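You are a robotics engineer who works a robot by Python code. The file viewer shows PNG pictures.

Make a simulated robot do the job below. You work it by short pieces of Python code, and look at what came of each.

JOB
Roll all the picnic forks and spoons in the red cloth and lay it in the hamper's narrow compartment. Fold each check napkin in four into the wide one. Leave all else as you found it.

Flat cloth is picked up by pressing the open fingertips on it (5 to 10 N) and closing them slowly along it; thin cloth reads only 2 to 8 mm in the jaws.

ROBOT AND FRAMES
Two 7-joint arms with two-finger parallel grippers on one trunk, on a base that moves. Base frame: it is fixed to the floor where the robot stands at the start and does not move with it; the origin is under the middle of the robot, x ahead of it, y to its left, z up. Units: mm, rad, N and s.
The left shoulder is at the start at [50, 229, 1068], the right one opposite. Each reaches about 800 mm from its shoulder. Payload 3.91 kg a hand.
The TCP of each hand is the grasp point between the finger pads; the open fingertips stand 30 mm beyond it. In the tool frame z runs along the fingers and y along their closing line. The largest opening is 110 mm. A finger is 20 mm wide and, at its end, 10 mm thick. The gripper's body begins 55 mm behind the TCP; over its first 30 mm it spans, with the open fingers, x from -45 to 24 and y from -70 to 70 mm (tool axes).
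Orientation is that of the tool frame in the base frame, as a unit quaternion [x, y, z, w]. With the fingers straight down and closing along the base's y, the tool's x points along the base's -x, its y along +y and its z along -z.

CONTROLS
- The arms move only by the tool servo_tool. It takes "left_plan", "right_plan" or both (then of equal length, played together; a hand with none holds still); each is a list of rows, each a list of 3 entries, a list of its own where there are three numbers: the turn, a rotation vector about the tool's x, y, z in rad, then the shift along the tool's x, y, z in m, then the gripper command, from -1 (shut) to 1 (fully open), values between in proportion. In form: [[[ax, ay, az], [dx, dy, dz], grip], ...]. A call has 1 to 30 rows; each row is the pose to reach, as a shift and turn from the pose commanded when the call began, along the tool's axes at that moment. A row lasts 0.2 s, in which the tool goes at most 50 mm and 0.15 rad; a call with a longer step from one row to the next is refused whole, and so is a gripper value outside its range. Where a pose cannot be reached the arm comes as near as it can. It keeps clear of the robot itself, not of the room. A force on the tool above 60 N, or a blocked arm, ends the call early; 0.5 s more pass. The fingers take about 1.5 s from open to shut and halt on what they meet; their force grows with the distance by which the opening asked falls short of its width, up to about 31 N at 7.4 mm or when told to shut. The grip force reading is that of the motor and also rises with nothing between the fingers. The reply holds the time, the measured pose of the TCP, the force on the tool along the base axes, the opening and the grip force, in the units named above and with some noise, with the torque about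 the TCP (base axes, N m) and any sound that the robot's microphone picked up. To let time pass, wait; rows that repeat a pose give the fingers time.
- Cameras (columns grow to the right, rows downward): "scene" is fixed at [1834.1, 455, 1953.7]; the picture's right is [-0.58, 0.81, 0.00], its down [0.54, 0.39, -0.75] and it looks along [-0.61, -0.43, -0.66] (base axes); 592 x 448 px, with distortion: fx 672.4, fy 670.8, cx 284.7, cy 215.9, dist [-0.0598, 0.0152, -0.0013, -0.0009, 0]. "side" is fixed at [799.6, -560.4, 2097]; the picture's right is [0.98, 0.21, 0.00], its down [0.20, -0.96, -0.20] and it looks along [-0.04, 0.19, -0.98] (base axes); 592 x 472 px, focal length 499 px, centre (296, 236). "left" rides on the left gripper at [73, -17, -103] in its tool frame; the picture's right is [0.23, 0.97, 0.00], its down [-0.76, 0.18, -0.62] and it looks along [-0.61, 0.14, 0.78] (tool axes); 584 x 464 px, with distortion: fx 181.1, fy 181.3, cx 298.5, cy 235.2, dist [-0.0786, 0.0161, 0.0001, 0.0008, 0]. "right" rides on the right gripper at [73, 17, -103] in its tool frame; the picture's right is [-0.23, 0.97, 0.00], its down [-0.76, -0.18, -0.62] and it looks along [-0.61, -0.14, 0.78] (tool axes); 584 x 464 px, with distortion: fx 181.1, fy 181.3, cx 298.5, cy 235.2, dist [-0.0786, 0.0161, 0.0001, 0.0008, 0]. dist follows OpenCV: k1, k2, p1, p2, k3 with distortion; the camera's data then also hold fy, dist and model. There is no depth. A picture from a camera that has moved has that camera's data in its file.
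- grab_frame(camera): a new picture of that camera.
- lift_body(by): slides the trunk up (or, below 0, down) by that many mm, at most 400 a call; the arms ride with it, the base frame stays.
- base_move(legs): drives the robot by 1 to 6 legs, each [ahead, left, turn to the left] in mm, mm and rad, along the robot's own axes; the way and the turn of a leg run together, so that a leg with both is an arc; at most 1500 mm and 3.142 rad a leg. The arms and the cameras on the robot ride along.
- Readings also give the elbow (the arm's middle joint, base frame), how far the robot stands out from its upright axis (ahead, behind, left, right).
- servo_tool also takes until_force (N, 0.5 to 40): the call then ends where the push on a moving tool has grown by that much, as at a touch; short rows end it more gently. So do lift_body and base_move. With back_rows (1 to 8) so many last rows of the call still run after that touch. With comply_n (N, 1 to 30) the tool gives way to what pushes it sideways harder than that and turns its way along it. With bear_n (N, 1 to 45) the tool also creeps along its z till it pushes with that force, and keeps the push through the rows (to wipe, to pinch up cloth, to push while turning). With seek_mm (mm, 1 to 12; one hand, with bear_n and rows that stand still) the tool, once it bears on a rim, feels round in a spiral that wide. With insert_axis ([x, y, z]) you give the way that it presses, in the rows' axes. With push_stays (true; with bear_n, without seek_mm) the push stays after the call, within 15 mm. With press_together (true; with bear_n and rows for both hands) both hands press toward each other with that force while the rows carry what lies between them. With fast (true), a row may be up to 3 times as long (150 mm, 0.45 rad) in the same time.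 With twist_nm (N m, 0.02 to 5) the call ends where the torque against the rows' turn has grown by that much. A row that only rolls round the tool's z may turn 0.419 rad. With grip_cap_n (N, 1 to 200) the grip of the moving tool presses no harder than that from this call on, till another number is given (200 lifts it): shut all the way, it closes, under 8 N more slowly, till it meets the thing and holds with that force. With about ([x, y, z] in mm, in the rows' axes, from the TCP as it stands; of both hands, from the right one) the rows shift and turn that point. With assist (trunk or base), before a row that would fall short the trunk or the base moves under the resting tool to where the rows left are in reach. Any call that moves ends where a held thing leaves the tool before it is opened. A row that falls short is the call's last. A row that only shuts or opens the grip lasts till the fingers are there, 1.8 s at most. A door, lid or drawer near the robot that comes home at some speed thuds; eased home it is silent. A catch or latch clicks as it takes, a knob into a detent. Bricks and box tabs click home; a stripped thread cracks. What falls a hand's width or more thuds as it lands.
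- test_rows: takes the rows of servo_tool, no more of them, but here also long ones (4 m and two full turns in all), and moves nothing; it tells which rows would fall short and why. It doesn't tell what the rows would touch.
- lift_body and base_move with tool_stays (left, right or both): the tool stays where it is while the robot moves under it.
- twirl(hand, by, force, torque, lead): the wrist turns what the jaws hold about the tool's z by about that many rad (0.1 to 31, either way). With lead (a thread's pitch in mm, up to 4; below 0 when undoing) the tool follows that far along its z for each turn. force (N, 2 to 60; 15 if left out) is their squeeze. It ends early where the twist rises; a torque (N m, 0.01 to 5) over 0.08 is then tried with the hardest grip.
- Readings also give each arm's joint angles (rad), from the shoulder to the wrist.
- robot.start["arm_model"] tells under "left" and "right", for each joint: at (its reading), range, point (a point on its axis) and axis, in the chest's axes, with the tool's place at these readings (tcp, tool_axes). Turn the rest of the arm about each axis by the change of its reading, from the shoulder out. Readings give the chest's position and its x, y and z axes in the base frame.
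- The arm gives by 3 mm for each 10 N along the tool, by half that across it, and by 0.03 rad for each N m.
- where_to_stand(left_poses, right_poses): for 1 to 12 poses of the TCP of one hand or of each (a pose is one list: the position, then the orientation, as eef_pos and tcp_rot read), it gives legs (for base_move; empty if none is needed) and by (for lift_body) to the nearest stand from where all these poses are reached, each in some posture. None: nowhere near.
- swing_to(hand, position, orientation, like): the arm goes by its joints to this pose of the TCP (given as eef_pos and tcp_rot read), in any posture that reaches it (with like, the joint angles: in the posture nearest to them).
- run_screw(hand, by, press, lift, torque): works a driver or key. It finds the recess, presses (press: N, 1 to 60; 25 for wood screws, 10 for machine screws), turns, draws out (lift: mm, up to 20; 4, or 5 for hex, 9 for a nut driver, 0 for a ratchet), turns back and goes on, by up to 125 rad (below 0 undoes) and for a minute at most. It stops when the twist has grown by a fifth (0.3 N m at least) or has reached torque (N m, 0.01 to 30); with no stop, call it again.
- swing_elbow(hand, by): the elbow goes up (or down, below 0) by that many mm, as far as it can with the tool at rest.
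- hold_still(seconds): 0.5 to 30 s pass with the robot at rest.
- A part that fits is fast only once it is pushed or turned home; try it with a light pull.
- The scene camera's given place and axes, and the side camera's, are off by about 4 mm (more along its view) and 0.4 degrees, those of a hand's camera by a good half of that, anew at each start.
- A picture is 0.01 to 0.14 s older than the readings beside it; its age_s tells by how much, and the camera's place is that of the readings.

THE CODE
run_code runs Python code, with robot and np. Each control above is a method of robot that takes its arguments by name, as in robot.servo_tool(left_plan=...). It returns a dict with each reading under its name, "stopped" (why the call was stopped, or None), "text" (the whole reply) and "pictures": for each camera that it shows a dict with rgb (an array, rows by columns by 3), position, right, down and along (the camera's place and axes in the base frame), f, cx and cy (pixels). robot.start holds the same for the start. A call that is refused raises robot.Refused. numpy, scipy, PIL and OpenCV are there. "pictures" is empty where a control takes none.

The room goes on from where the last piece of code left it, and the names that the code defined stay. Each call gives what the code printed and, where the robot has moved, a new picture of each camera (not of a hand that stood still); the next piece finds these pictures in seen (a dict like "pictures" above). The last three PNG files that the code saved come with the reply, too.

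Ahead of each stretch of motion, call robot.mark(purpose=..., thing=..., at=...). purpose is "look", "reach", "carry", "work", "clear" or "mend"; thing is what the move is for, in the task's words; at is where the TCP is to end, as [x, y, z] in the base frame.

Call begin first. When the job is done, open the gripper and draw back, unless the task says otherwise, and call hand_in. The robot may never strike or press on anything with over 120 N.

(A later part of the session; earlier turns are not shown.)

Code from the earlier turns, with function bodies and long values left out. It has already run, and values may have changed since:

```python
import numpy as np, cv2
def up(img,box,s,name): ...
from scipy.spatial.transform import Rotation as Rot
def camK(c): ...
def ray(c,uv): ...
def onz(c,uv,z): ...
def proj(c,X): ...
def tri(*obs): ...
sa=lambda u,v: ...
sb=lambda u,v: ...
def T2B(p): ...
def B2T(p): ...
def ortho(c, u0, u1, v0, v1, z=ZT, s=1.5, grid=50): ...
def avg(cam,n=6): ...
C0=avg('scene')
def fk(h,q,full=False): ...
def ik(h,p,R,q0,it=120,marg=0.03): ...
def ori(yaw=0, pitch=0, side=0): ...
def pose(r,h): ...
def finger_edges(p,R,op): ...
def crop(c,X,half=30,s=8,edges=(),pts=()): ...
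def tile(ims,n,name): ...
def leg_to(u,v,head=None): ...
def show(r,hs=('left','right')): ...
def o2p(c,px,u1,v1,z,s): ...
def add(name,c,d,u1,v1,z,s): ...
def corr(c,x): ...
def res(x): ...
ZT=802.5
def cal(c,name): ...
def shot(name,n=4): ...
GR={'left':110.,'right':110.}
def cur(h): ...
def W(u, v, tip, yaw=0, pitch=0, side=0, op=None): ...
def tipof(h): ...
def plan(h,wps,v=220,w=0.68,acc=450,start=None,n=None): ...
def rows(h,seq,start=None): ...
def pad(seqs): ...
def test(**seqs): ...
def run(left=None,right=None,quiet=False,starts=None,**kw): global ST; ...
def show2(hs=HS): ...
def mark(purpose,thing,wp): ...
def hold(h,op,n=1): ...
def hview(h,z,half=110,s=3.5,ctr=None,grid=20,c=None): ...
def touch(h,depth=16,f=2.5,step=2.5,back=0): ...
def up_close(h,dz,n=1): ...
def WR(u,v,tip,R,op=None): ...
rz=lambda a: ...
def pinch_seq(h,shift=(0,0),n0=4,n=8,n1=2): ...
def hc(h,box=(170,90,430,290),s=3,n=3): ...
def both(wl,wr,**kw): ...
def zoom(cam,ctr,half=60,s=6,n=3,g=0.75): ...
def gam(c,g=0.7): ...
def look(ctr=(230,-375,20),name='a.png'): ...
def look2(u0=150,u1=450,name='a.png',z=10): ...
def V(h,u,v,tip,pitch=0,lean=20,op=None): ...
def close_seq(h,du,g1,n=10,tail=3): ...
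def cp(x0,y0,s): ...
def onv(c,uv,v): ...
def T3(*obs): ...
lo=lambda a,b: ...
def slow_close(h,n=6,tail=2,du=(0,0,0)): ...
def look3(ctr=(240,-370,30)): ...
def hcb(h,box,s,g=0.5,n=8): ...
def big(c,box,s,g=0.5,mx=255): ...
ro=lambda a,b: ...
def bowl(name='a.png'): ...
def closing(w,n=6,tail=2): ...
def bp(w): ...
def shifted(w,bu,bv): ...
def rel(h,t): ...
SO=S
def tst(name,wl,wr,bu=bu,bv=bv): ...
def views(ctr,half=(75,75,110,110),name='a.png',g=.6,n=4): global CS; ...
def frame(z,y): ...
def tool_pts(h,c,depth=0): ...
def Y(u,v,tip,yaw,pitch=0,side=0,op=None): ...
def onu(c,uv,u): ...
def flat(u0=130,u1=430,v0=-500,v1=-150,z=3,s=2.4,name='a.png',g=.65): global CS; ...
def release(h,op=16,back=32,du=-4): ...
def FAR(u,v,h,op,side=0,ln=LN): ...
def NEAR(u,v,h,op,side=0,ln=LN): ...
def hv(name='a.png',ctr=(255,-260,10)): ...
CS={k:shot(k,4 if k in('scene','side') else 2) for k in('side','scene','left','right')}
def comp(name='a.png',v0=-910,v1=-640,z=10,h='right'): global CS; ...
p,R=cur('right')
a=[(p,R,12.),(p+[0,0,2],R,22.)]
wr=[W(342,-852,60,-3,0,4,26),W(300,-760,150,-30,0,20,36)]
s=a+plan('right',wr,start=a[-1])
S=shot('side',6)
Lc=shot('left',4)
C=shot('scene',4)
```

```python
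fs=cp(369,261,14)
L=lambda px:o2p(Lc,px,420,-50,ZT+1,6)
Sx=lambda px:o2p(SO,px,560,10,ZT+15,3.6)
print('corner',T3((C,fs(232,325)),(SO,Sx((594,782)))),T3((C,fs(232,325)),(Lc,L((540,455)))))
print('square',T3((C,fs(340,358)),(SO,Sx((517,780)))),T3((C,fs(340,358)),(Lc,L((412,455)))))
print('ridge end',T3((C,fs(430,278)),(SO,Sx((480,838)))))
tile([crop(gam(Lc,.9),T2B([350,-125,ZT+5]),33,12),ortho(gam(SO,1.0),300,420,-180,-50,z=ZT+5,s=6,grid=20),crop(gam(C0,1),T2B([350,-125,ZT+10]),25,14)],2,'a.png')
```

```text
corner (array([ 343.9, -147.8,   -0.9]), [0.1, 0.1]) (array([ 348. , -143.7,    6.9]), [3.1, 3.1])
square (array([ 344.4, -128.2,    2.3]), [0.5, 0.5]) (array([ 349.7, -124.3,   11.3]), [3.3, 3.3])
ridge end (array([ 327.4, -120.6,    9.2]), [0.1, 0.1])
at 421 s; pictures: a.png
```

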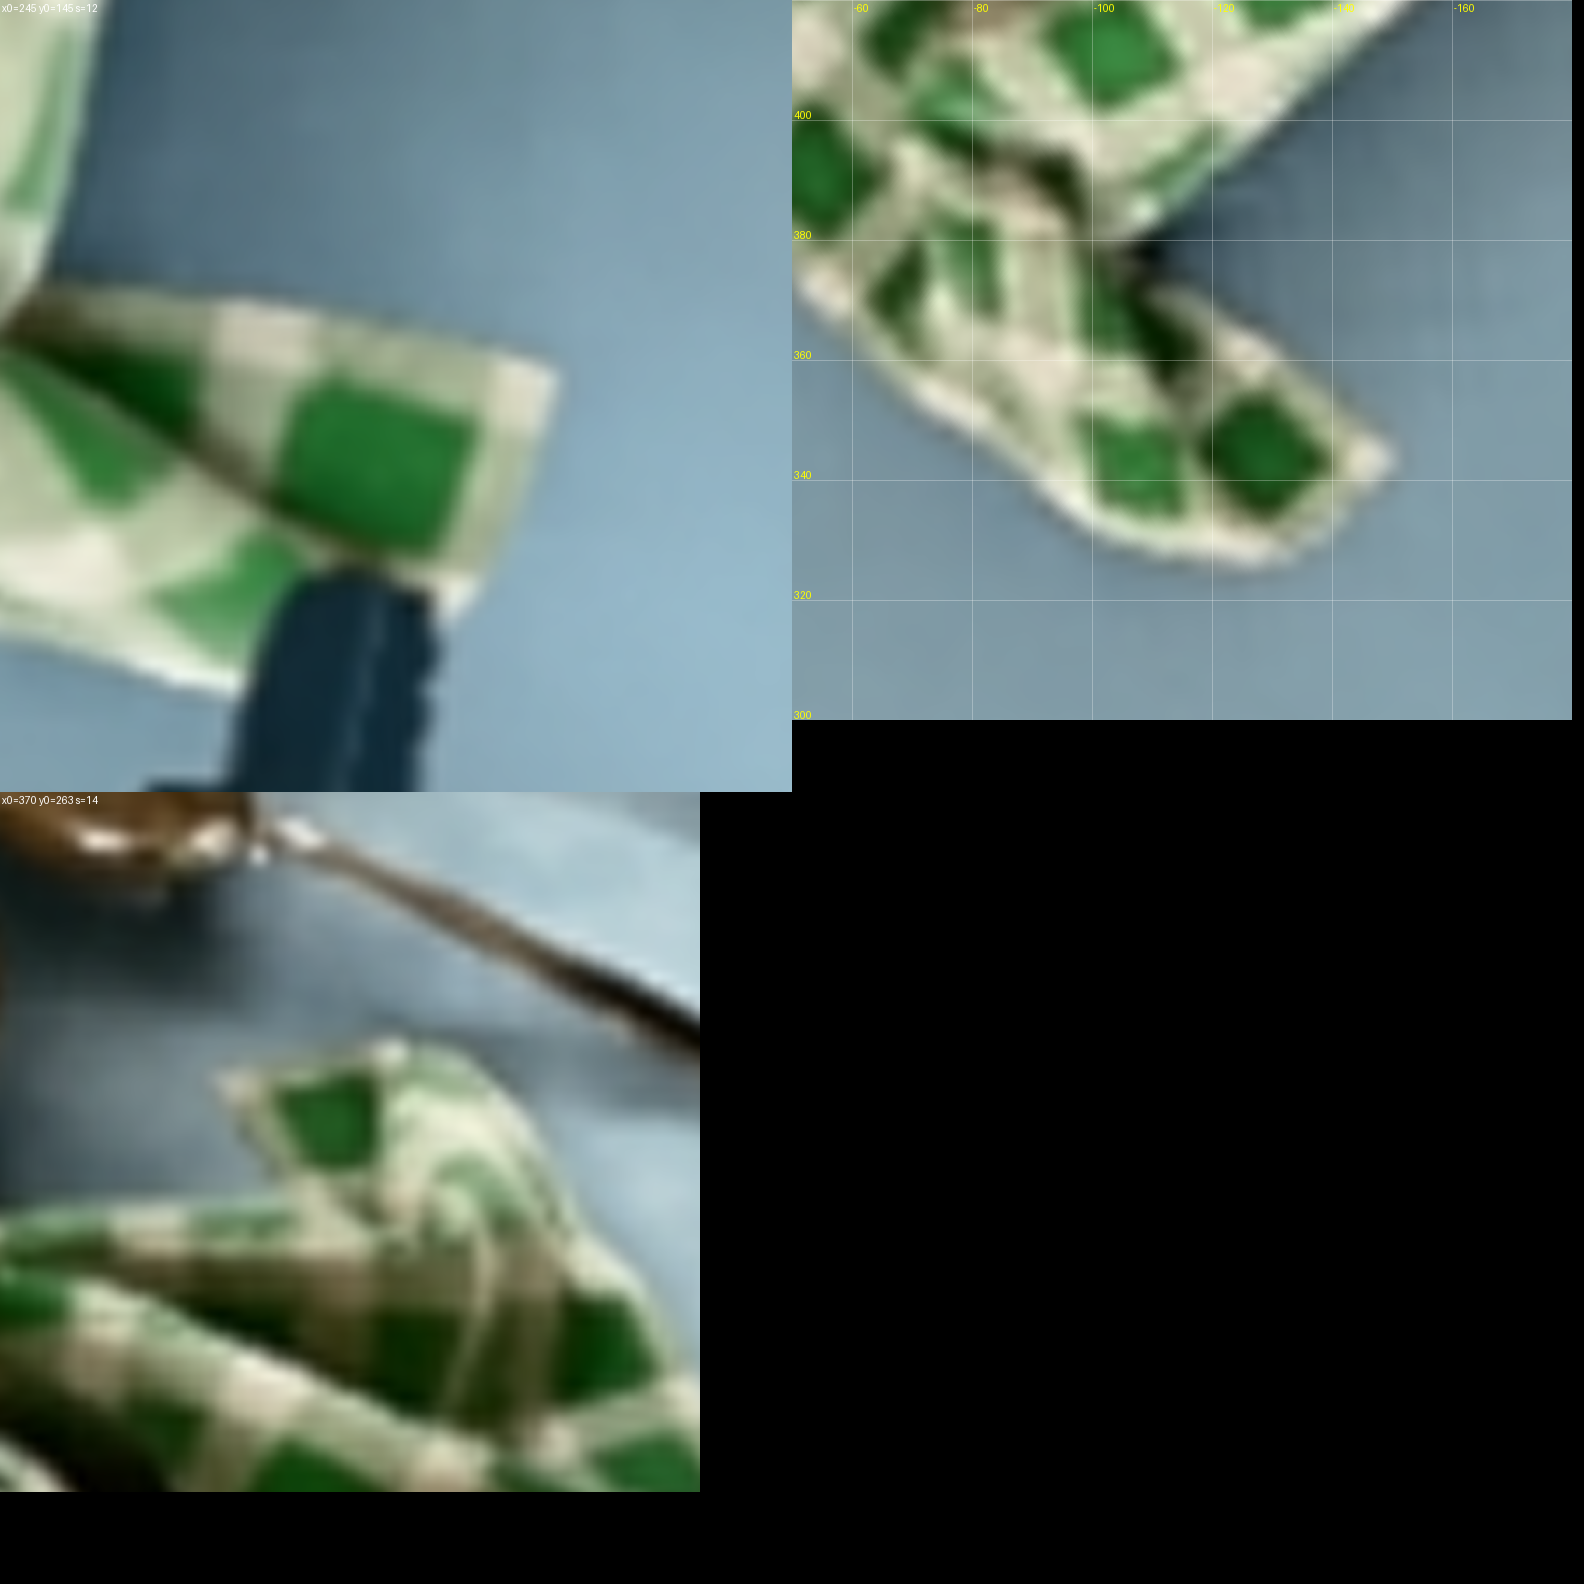

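```python
wl=[W(350.5,-119,25,141,0,0,22),W(350.7,-118.7,1.5,141,0,0,22)]
mark('reach','green check napkin: first corner',wl[-1])
run(left=plan('left',wl,v=110),quiet=True)
run(left=pinch_seq('left',(4.3,5.5),n0=3,n=6),bear_n=7)
tile([hcb('left',(190,90,410,280),3.6,g=.8,n=2),zoom('scene',(350,-125,10),30,12,n=3,g=.8)],2,'a.png')
```

```text
t 424.9 stopped: None ["left joints allow a turn about the tool's z of: [2.618, -3.142]"]
  left tip [ 355.2 -114.2   -1.5] z [ 0.01  0.   -1.  ] y [-0.63 -0.78 -0.01] F [-0.8 -1.5  7.4] op 0.0 gf 9.8 q [ 1.47  0.76 -1.53  1.22 -1.64  1.51 -0.23]
at 425 s; pictures: scene, left, side, a.png
```

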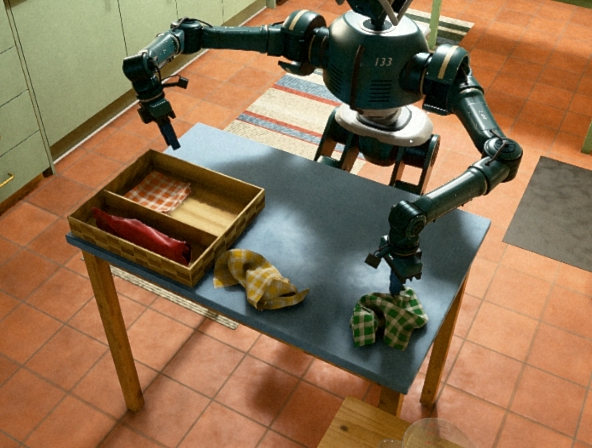

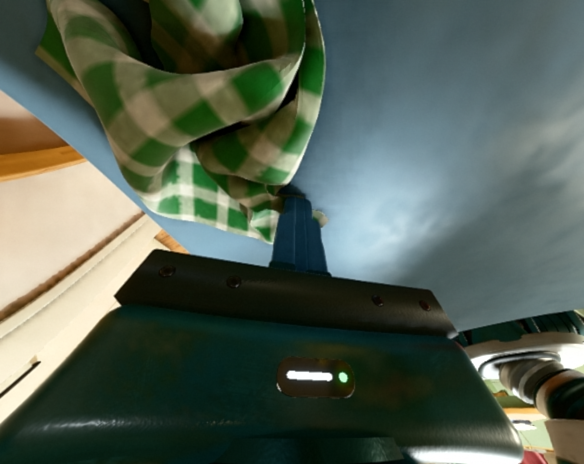

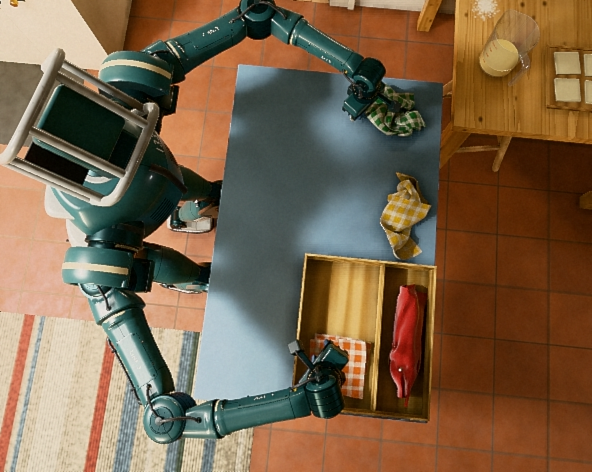

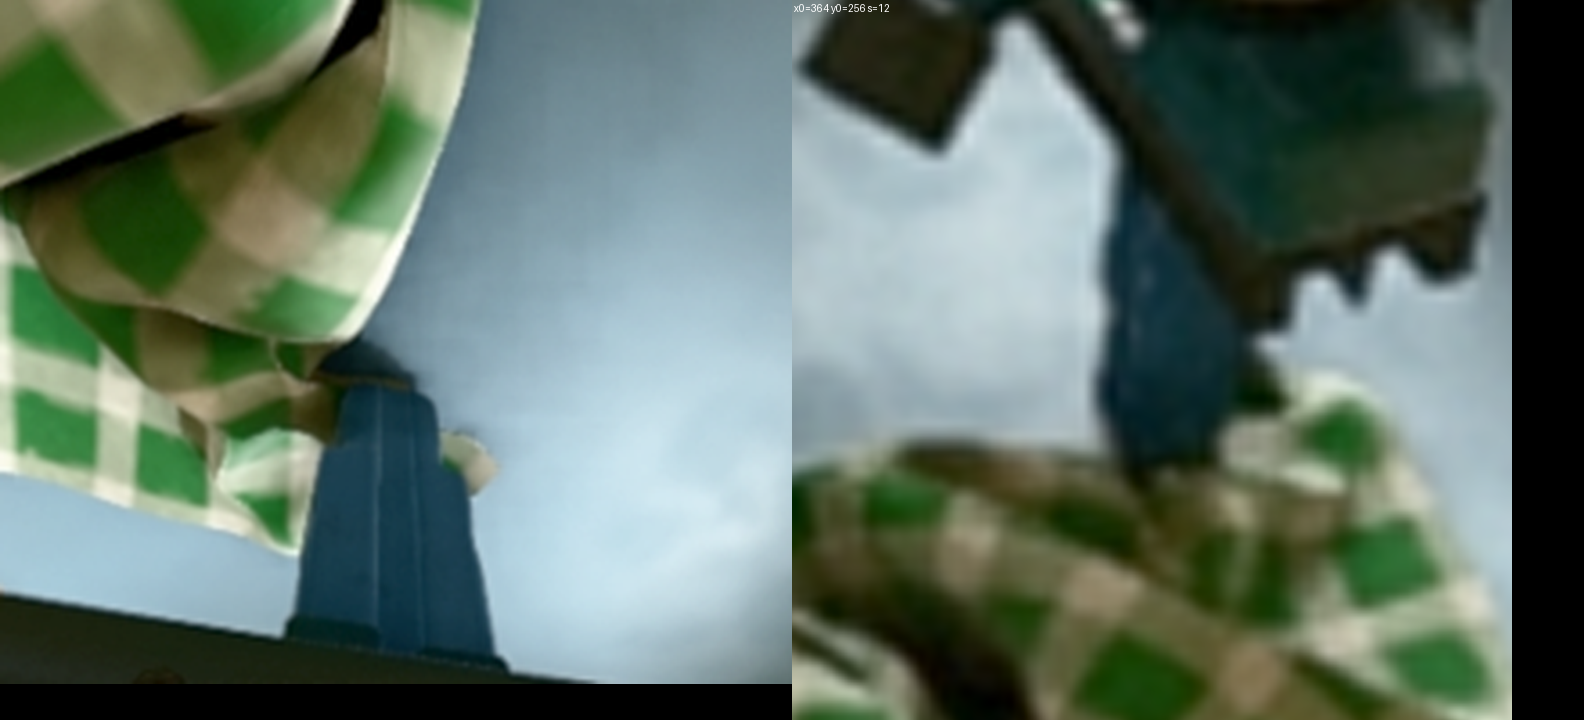

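```python
wl=[W(354,-116,15,141,0,0,6),W(348,-124,50,141,0,0,40)]
mark('mend','green check napkin: first corner',wl[-1])
run(left=plan('left',wl,v=110))
Lc=shot('left',4);C=shot('scene',5);S=shot('side',5)
tile([crop(gam(Lc,.9),T2B([355,-115,ZT+5]),66,6),ortho(gam(Lc,.8),300,420,-170,-40,z=ZT+1,s=6,grid=20),crop(gam(C,.9),T2B([355,-115,ZT+10]),25,14),ortho(gam(S,.8),300,420,-170,-40,z=ZT+1,s=6,grid=20)],2,'a.png')
```

```text
t 426.1 stopped: None ["left joints allow a turn about the tool's z of: [2.793, -3.142]"]
  left tip [ 348.8 -123.    46.5] z [-0.01  0.   -1.  ] y [-0.63 -0.78  0.  ] F [ 0.3 -0.3  0.1] op 39.8 gf 0.0 q [ 1.55  0.76 -1.5   1.25 -1.6   1.62 -0.19]
at 426 s; pictures: scene, left, side, a.png
```

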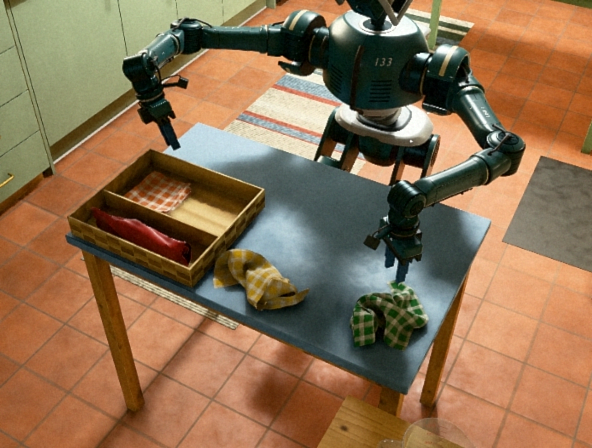

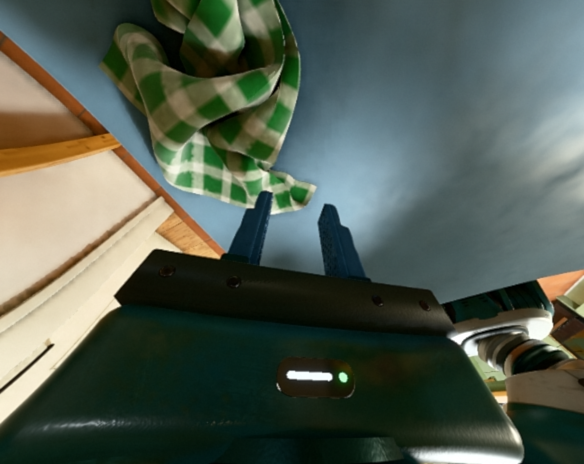

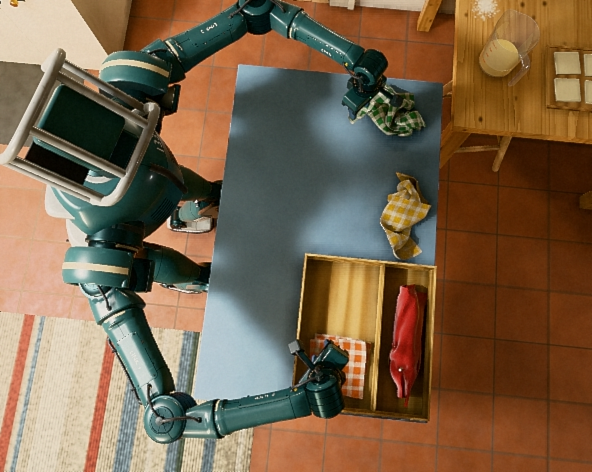

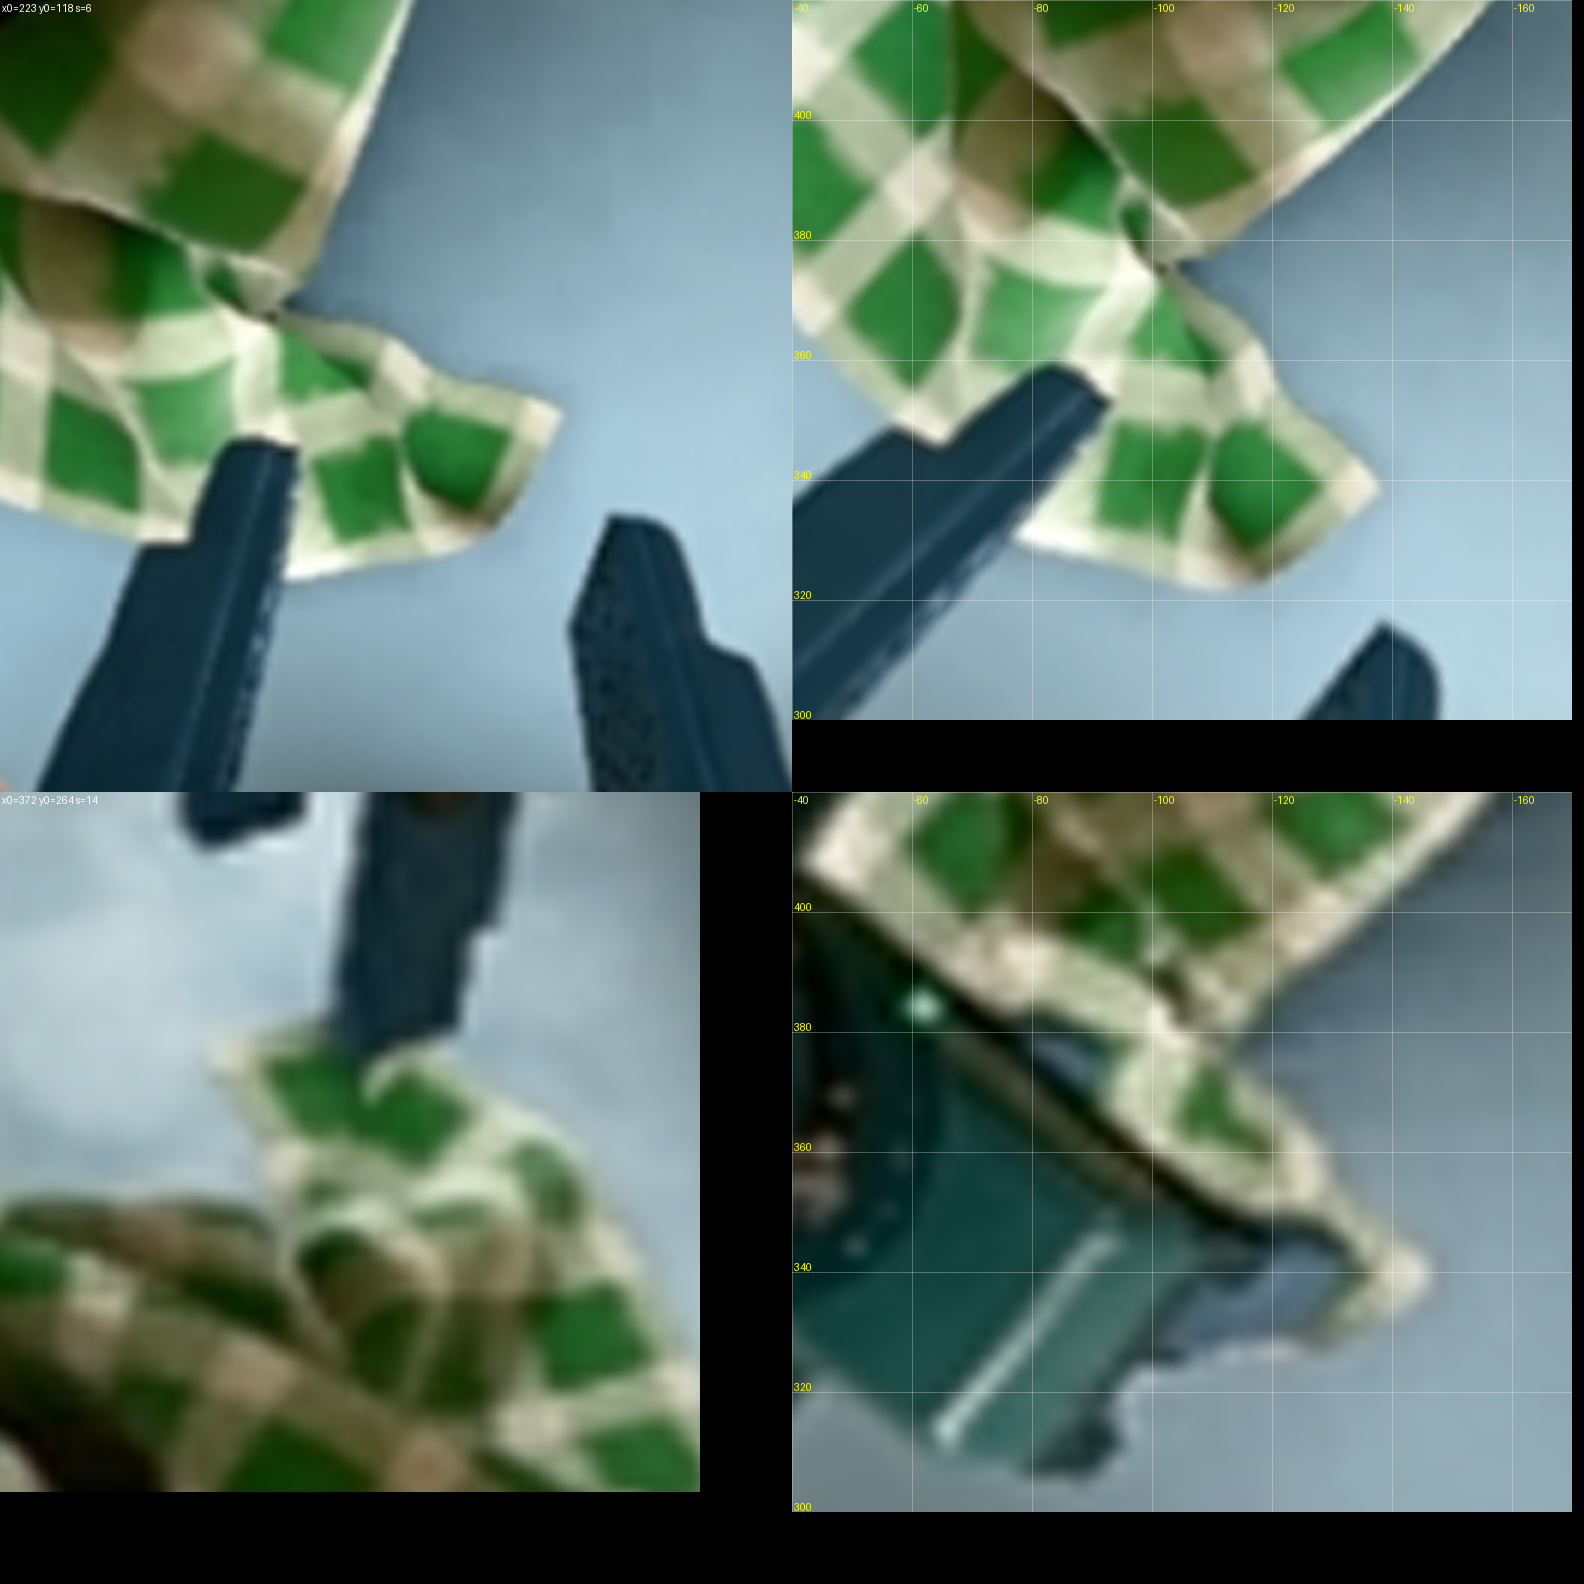

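```python
wl=[W(343,-116,22,177,0,0,30),W(342,-114.5,2.5,180,0,0,29)]
mark('mend','green check napkin: first corner',wl[-1])
run(left=plan('left',wl,v=110),quiet=True)
run(left=pinch_seq('left',(0,0),n0=3,n=6),bear_n=6)
tile([hcb('left',(190,90,410,280),3.6,g=.8,n=2),zoom('scene',(350,-125,10),30,12,n=3,g=.8)],2,'a.png')
```

```text
t 436.0 stopped: None ["left joints allow a turn about the tool's z of: [3.491, -2.443]"]
  left tip [ 342.3 -114.3   -1.7] z [-0.  0. -1.] y [-0. -1. -0.] F [-0.2  0.5  6. ] op 6.8 gf 8.3 q [ 1.45  0.79 -1.51  1.28 -1.65  1.53  0.48]
at 436 s; pictures: scene, left, side, a.png
```

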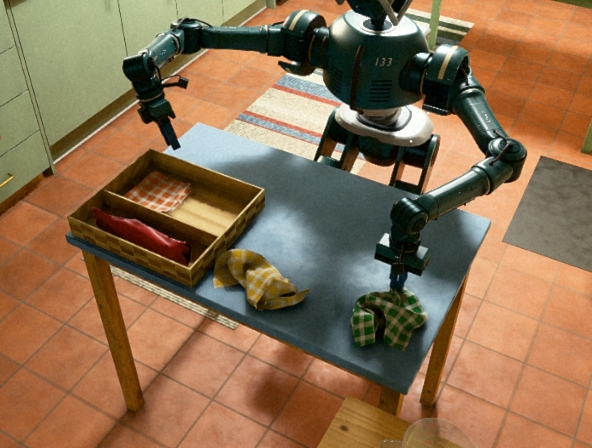

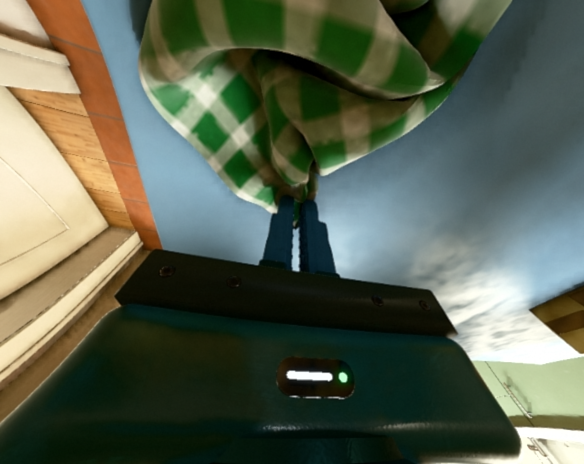

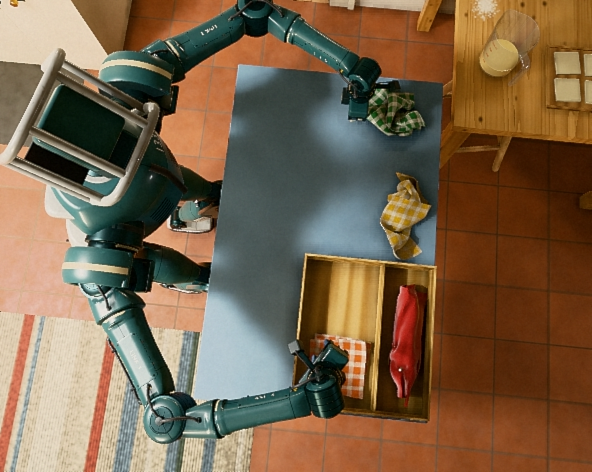

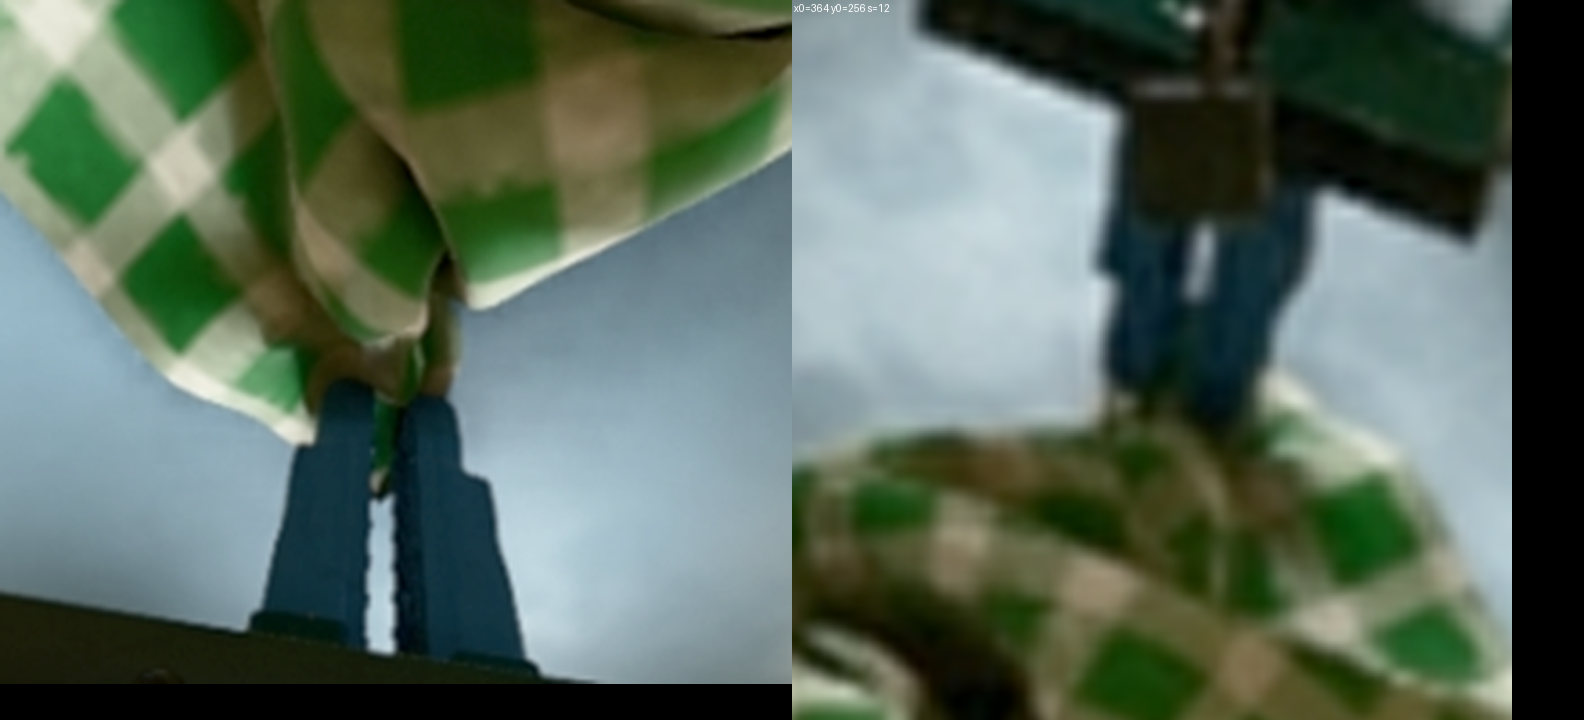

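```python
wl=[W(352,-115,120,180,0,-2,0),W(320,-190,300,175,5,-10,0),W(228,-360,395,170,5,-20,0)]
wr=[W(260,-670,185,-62,0,52,42),V('right',228,-565,180,0,88,46)]
d=both(wl,wr,v=190,acc=300);test(**d)
mark('carry','green check napkin',wl[-1])
run(**d)
ST=robot.hold_still(seconds=4)
views((228,-370,220),(75,75,125,125),n=2,g=.75)
```

```text
17 rows: every row is in reach
t 439.9 stopped: None ["left joints allow a turn about the tool's z of: [4.014, -2.618]", "right joints allow a turn about the tool's z of: [5.061, -2.094]"]
  left tip [ 226.6 -358.9  392.7] z [ 0.08 -0.34 -0.93] y [-0.17 -0.93  0.33] F [ 0.7 -0.4  0.3] op 1.8 gf 31.0 q [ 2.22  0.47 -1.41  1.31 -0.96  1.77  0.91]
  right tip [ 229.1 -564.7  179.8] z [-0.    1.   -0.04] y [1. 0. 0.] F [-0.2 -3.2  0.2] op 43.9 gf 0.0 q [ 1.29  1.18 -1.44  1.77 -0.1   0.97 -1.68]
at 445 s; pictures: scene, right, left, side, a.png
```

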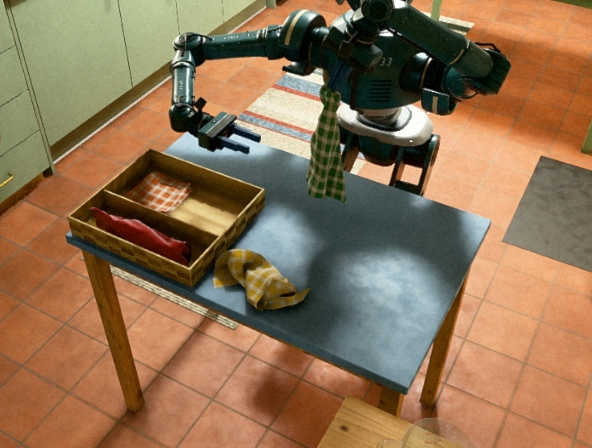

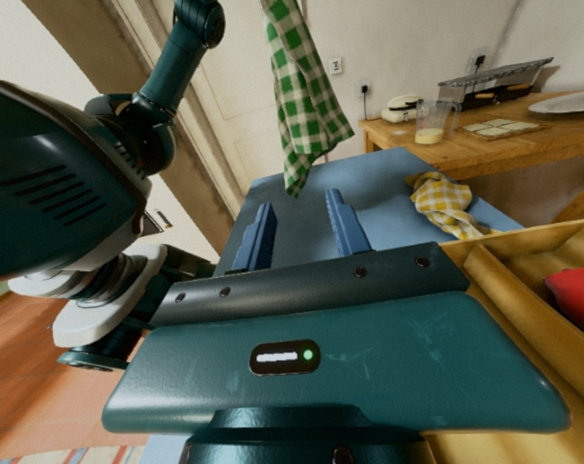

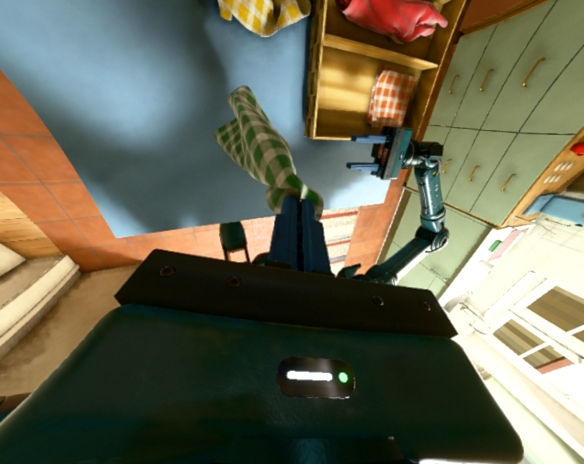

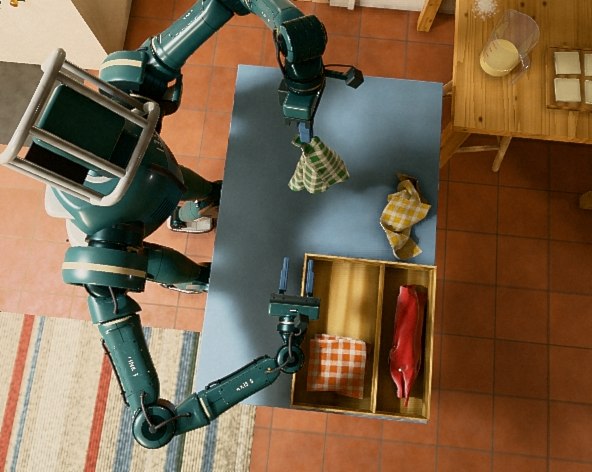

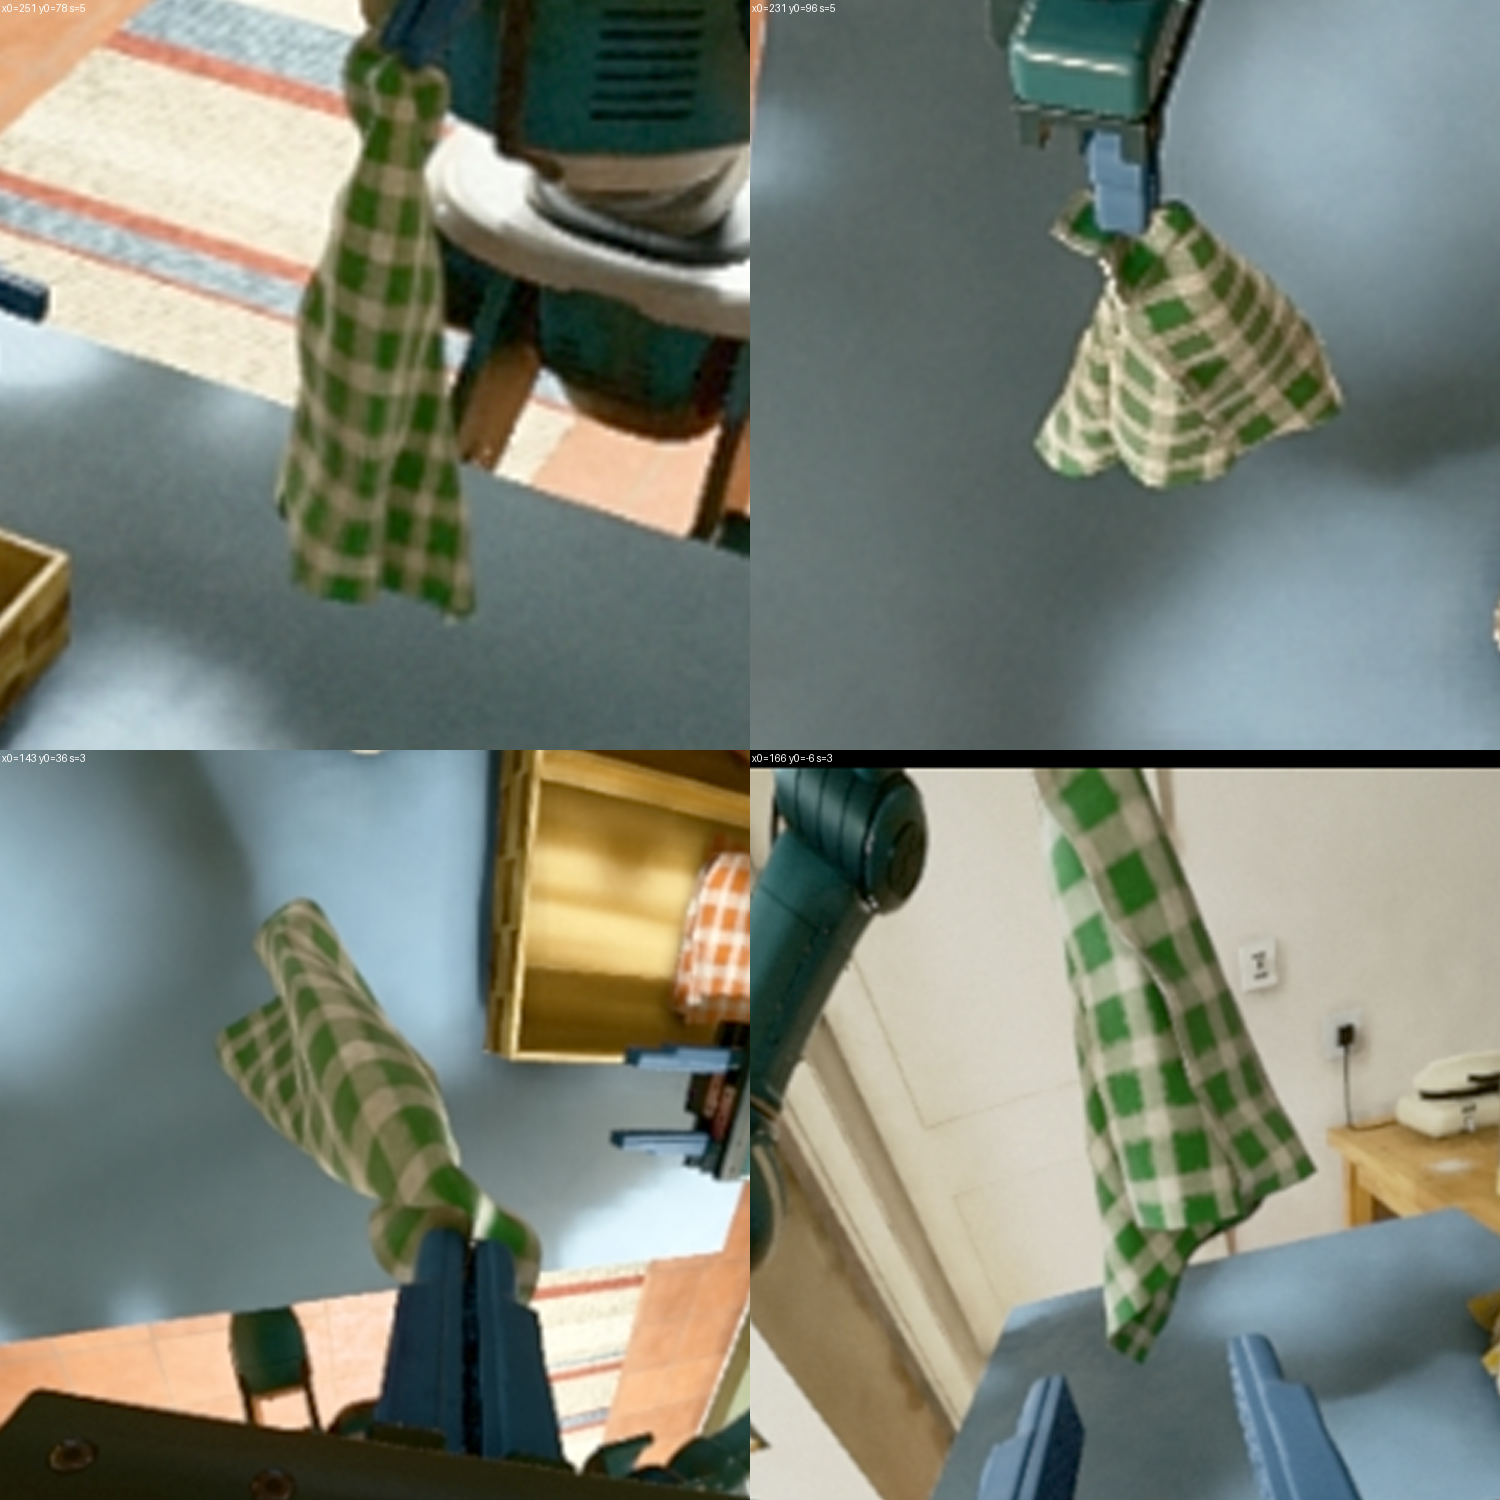

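```python
CS={k:shot(k,3) for k in('scene','side','left','right')}
L_,R_,C_,S_=CS['left'],CS['right'],CS['scene'],CS['side']
fs=cp(251,78,5);fd=cp(231,96,5);fl=cp(143,36,3);fr=cp(166,-6,3)
print('far',T3((R_,fr(565,418)),(S_,fd(592,408))),T3((R_,fr(565,418)),(L_,fl(305,148))),T3((R_,fr(565,418)),(L_,fl(258,185))))
print('left',T3((L_,fl(220,295)),(C_,fs(465,618))))
print('low',T3((R_,fr(390,610)),(S_,fd(287,445))),T3((R_,fr(390,610)),(C_,fs(280,515))))
tile([crop(gam(R_,.8),T2B([245,-370,ZT+170]),66,7),crop(gam(L_,.8),T2B([255,-340,ZT+200]),58,8),crop(gam(S_,.8),T2B([240,-370,ZT+230]),38,12),crop(gam(C_,.7),T2B([240,-365,ZT+240]),66,7)],2,'a.png')
```

```text
far (array([ 327.8, -359.4,  174.8]), [2.0, 2.0]) (array([ 330.1, -346.7,  171.9]), [1.3, 1.3]) (array([ 324.1, -324.6,  166.1]), [9.7, 9.7])
left (array([ 261.1, -298.3,  126.8]), [3.2, 3.2])
low (array([ 193.5, -361.3,   78.8]), [8.3, 8.3]) (array([ 212.4, -423.1,  109.5]), [3.5, 3.5])
at 445 s; pictures: a.png
```

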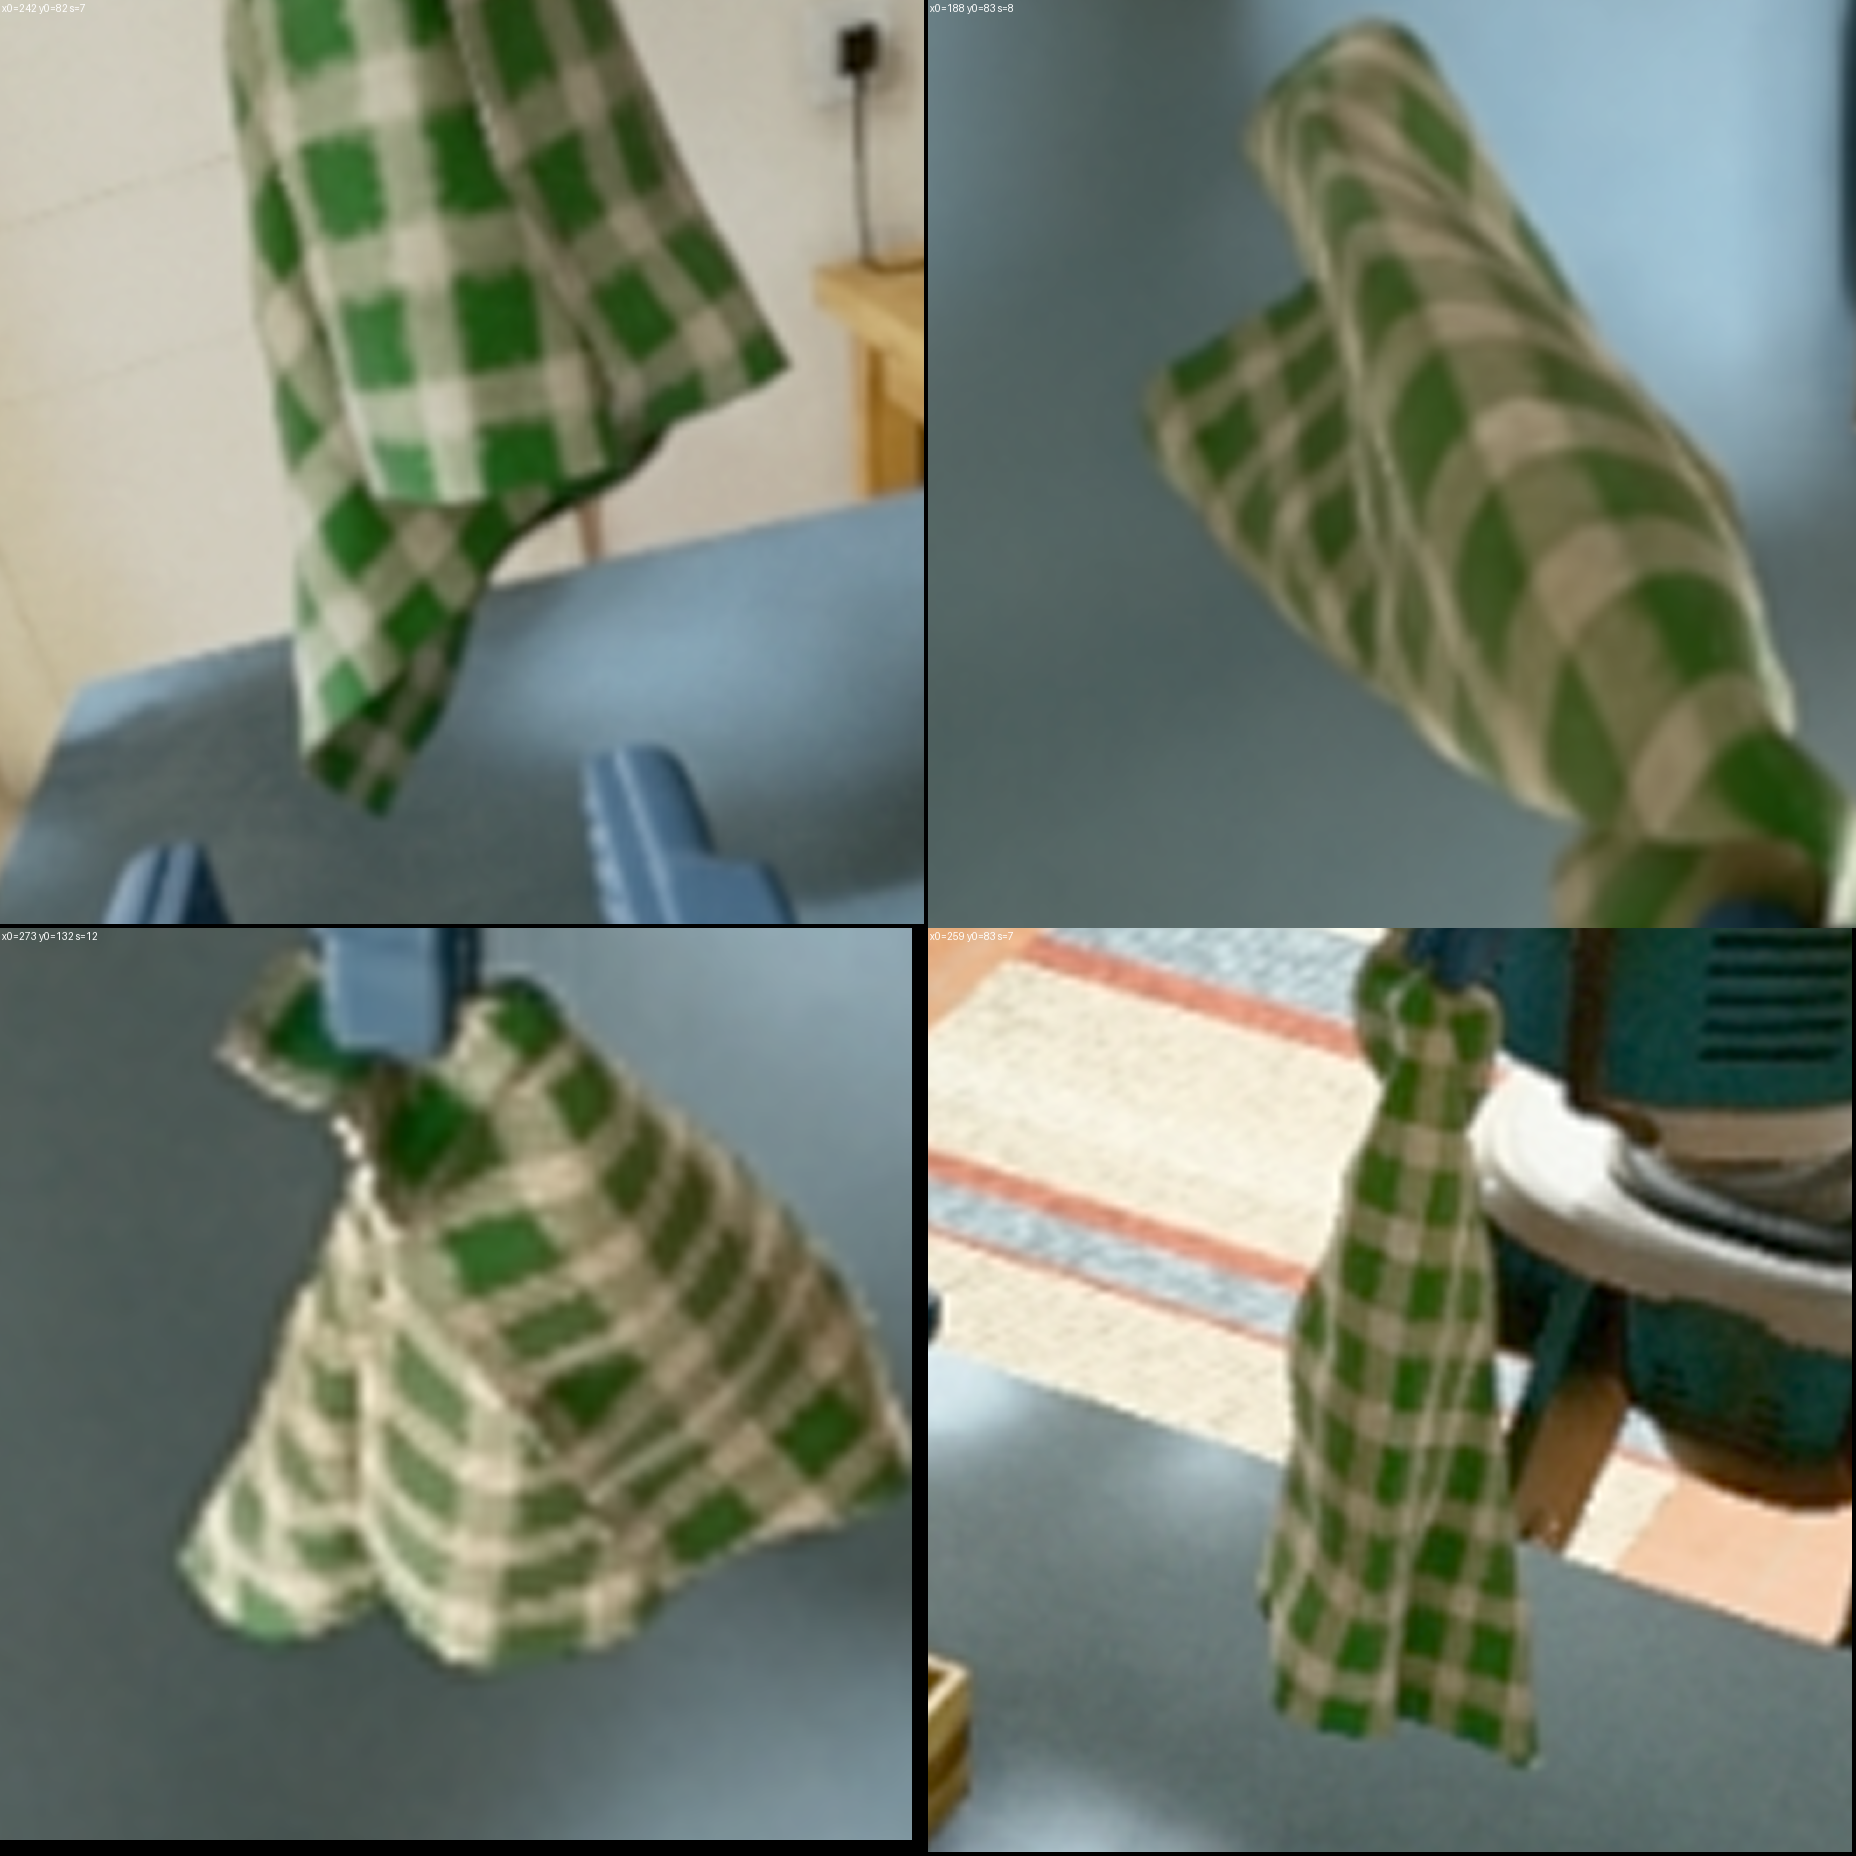

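```python
def roll(h,ang,rate=1.0):
    p,R=cur(h);T=abs(ang)/rate+0.8;n=int(np.ceil(T/0.2));t=np.arange(1,n+1)/n
    a=0.4/T*2;a=min(a,.5)
    tt=np.linspace(0,1,400);vel=np.minimum(1,np.minimum(tt,1-tt)/a+.02);S_=np.r_[0,np.cumsum((vel[1:]+vel[:-1])/2)];S_/=S_[-1]
    return [(p,R@Rot.from_rotvec([0,0,ang*np.interp(x,tt,S_)]).as_matrix(),GR[h]) for x in t]
s=roll('left',np.radians(188),1.1);print(len(s));test(left=s)
mark('work','green check napkin: present the second corner',s[-1])
run(left=s)
ST=robot.hold_still(seconds=4)
CS={k:shot(k,3) for k in('scene','side','left','right')}
L_,R_,C_,S_=CS['left'],CS['right'],CS['scene'],CS['side']
tile([crop(gam(R_,.8),T2B([200,-400,ZT+190]),92,5),crop(gam(L_,.8),T2B([200,-385,ZT+200]),58,8),crop(gam(S_,.8),T2B([200,-385,ZT+230]),46,10),crop(gam(C_,.7),T2B([215,-375,ZT+240]),66,7)],2,'a.png')
```

```text
19
19 rows: left hand would fall short: row 17, 18, 19 (row 17: joint 3, 7 at its end (1 is at the shoulder); short by 1.0 mm and 0.436 rad; another posture of the arm reaches the last pose; with assist the robot looks for a place from which the rows are in reach)
t 449.0 stopped: None ["left joints allow a turn about the tool's z of: [0.698, -5.934]"]
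  left tip [ 227.5 -358.1  393.4] z [ 0.09 -0.34 -0.94] y [ 0.31  0.9  -0.3 ] F [ 0.4 -0.2  0.5] op 1.8 gf 30.6 q [ 2.15  0.45 -1.29  1.29 -1.03  1.83 -2.34]
at 453 s; pictures: scene, left, side, a.png
```

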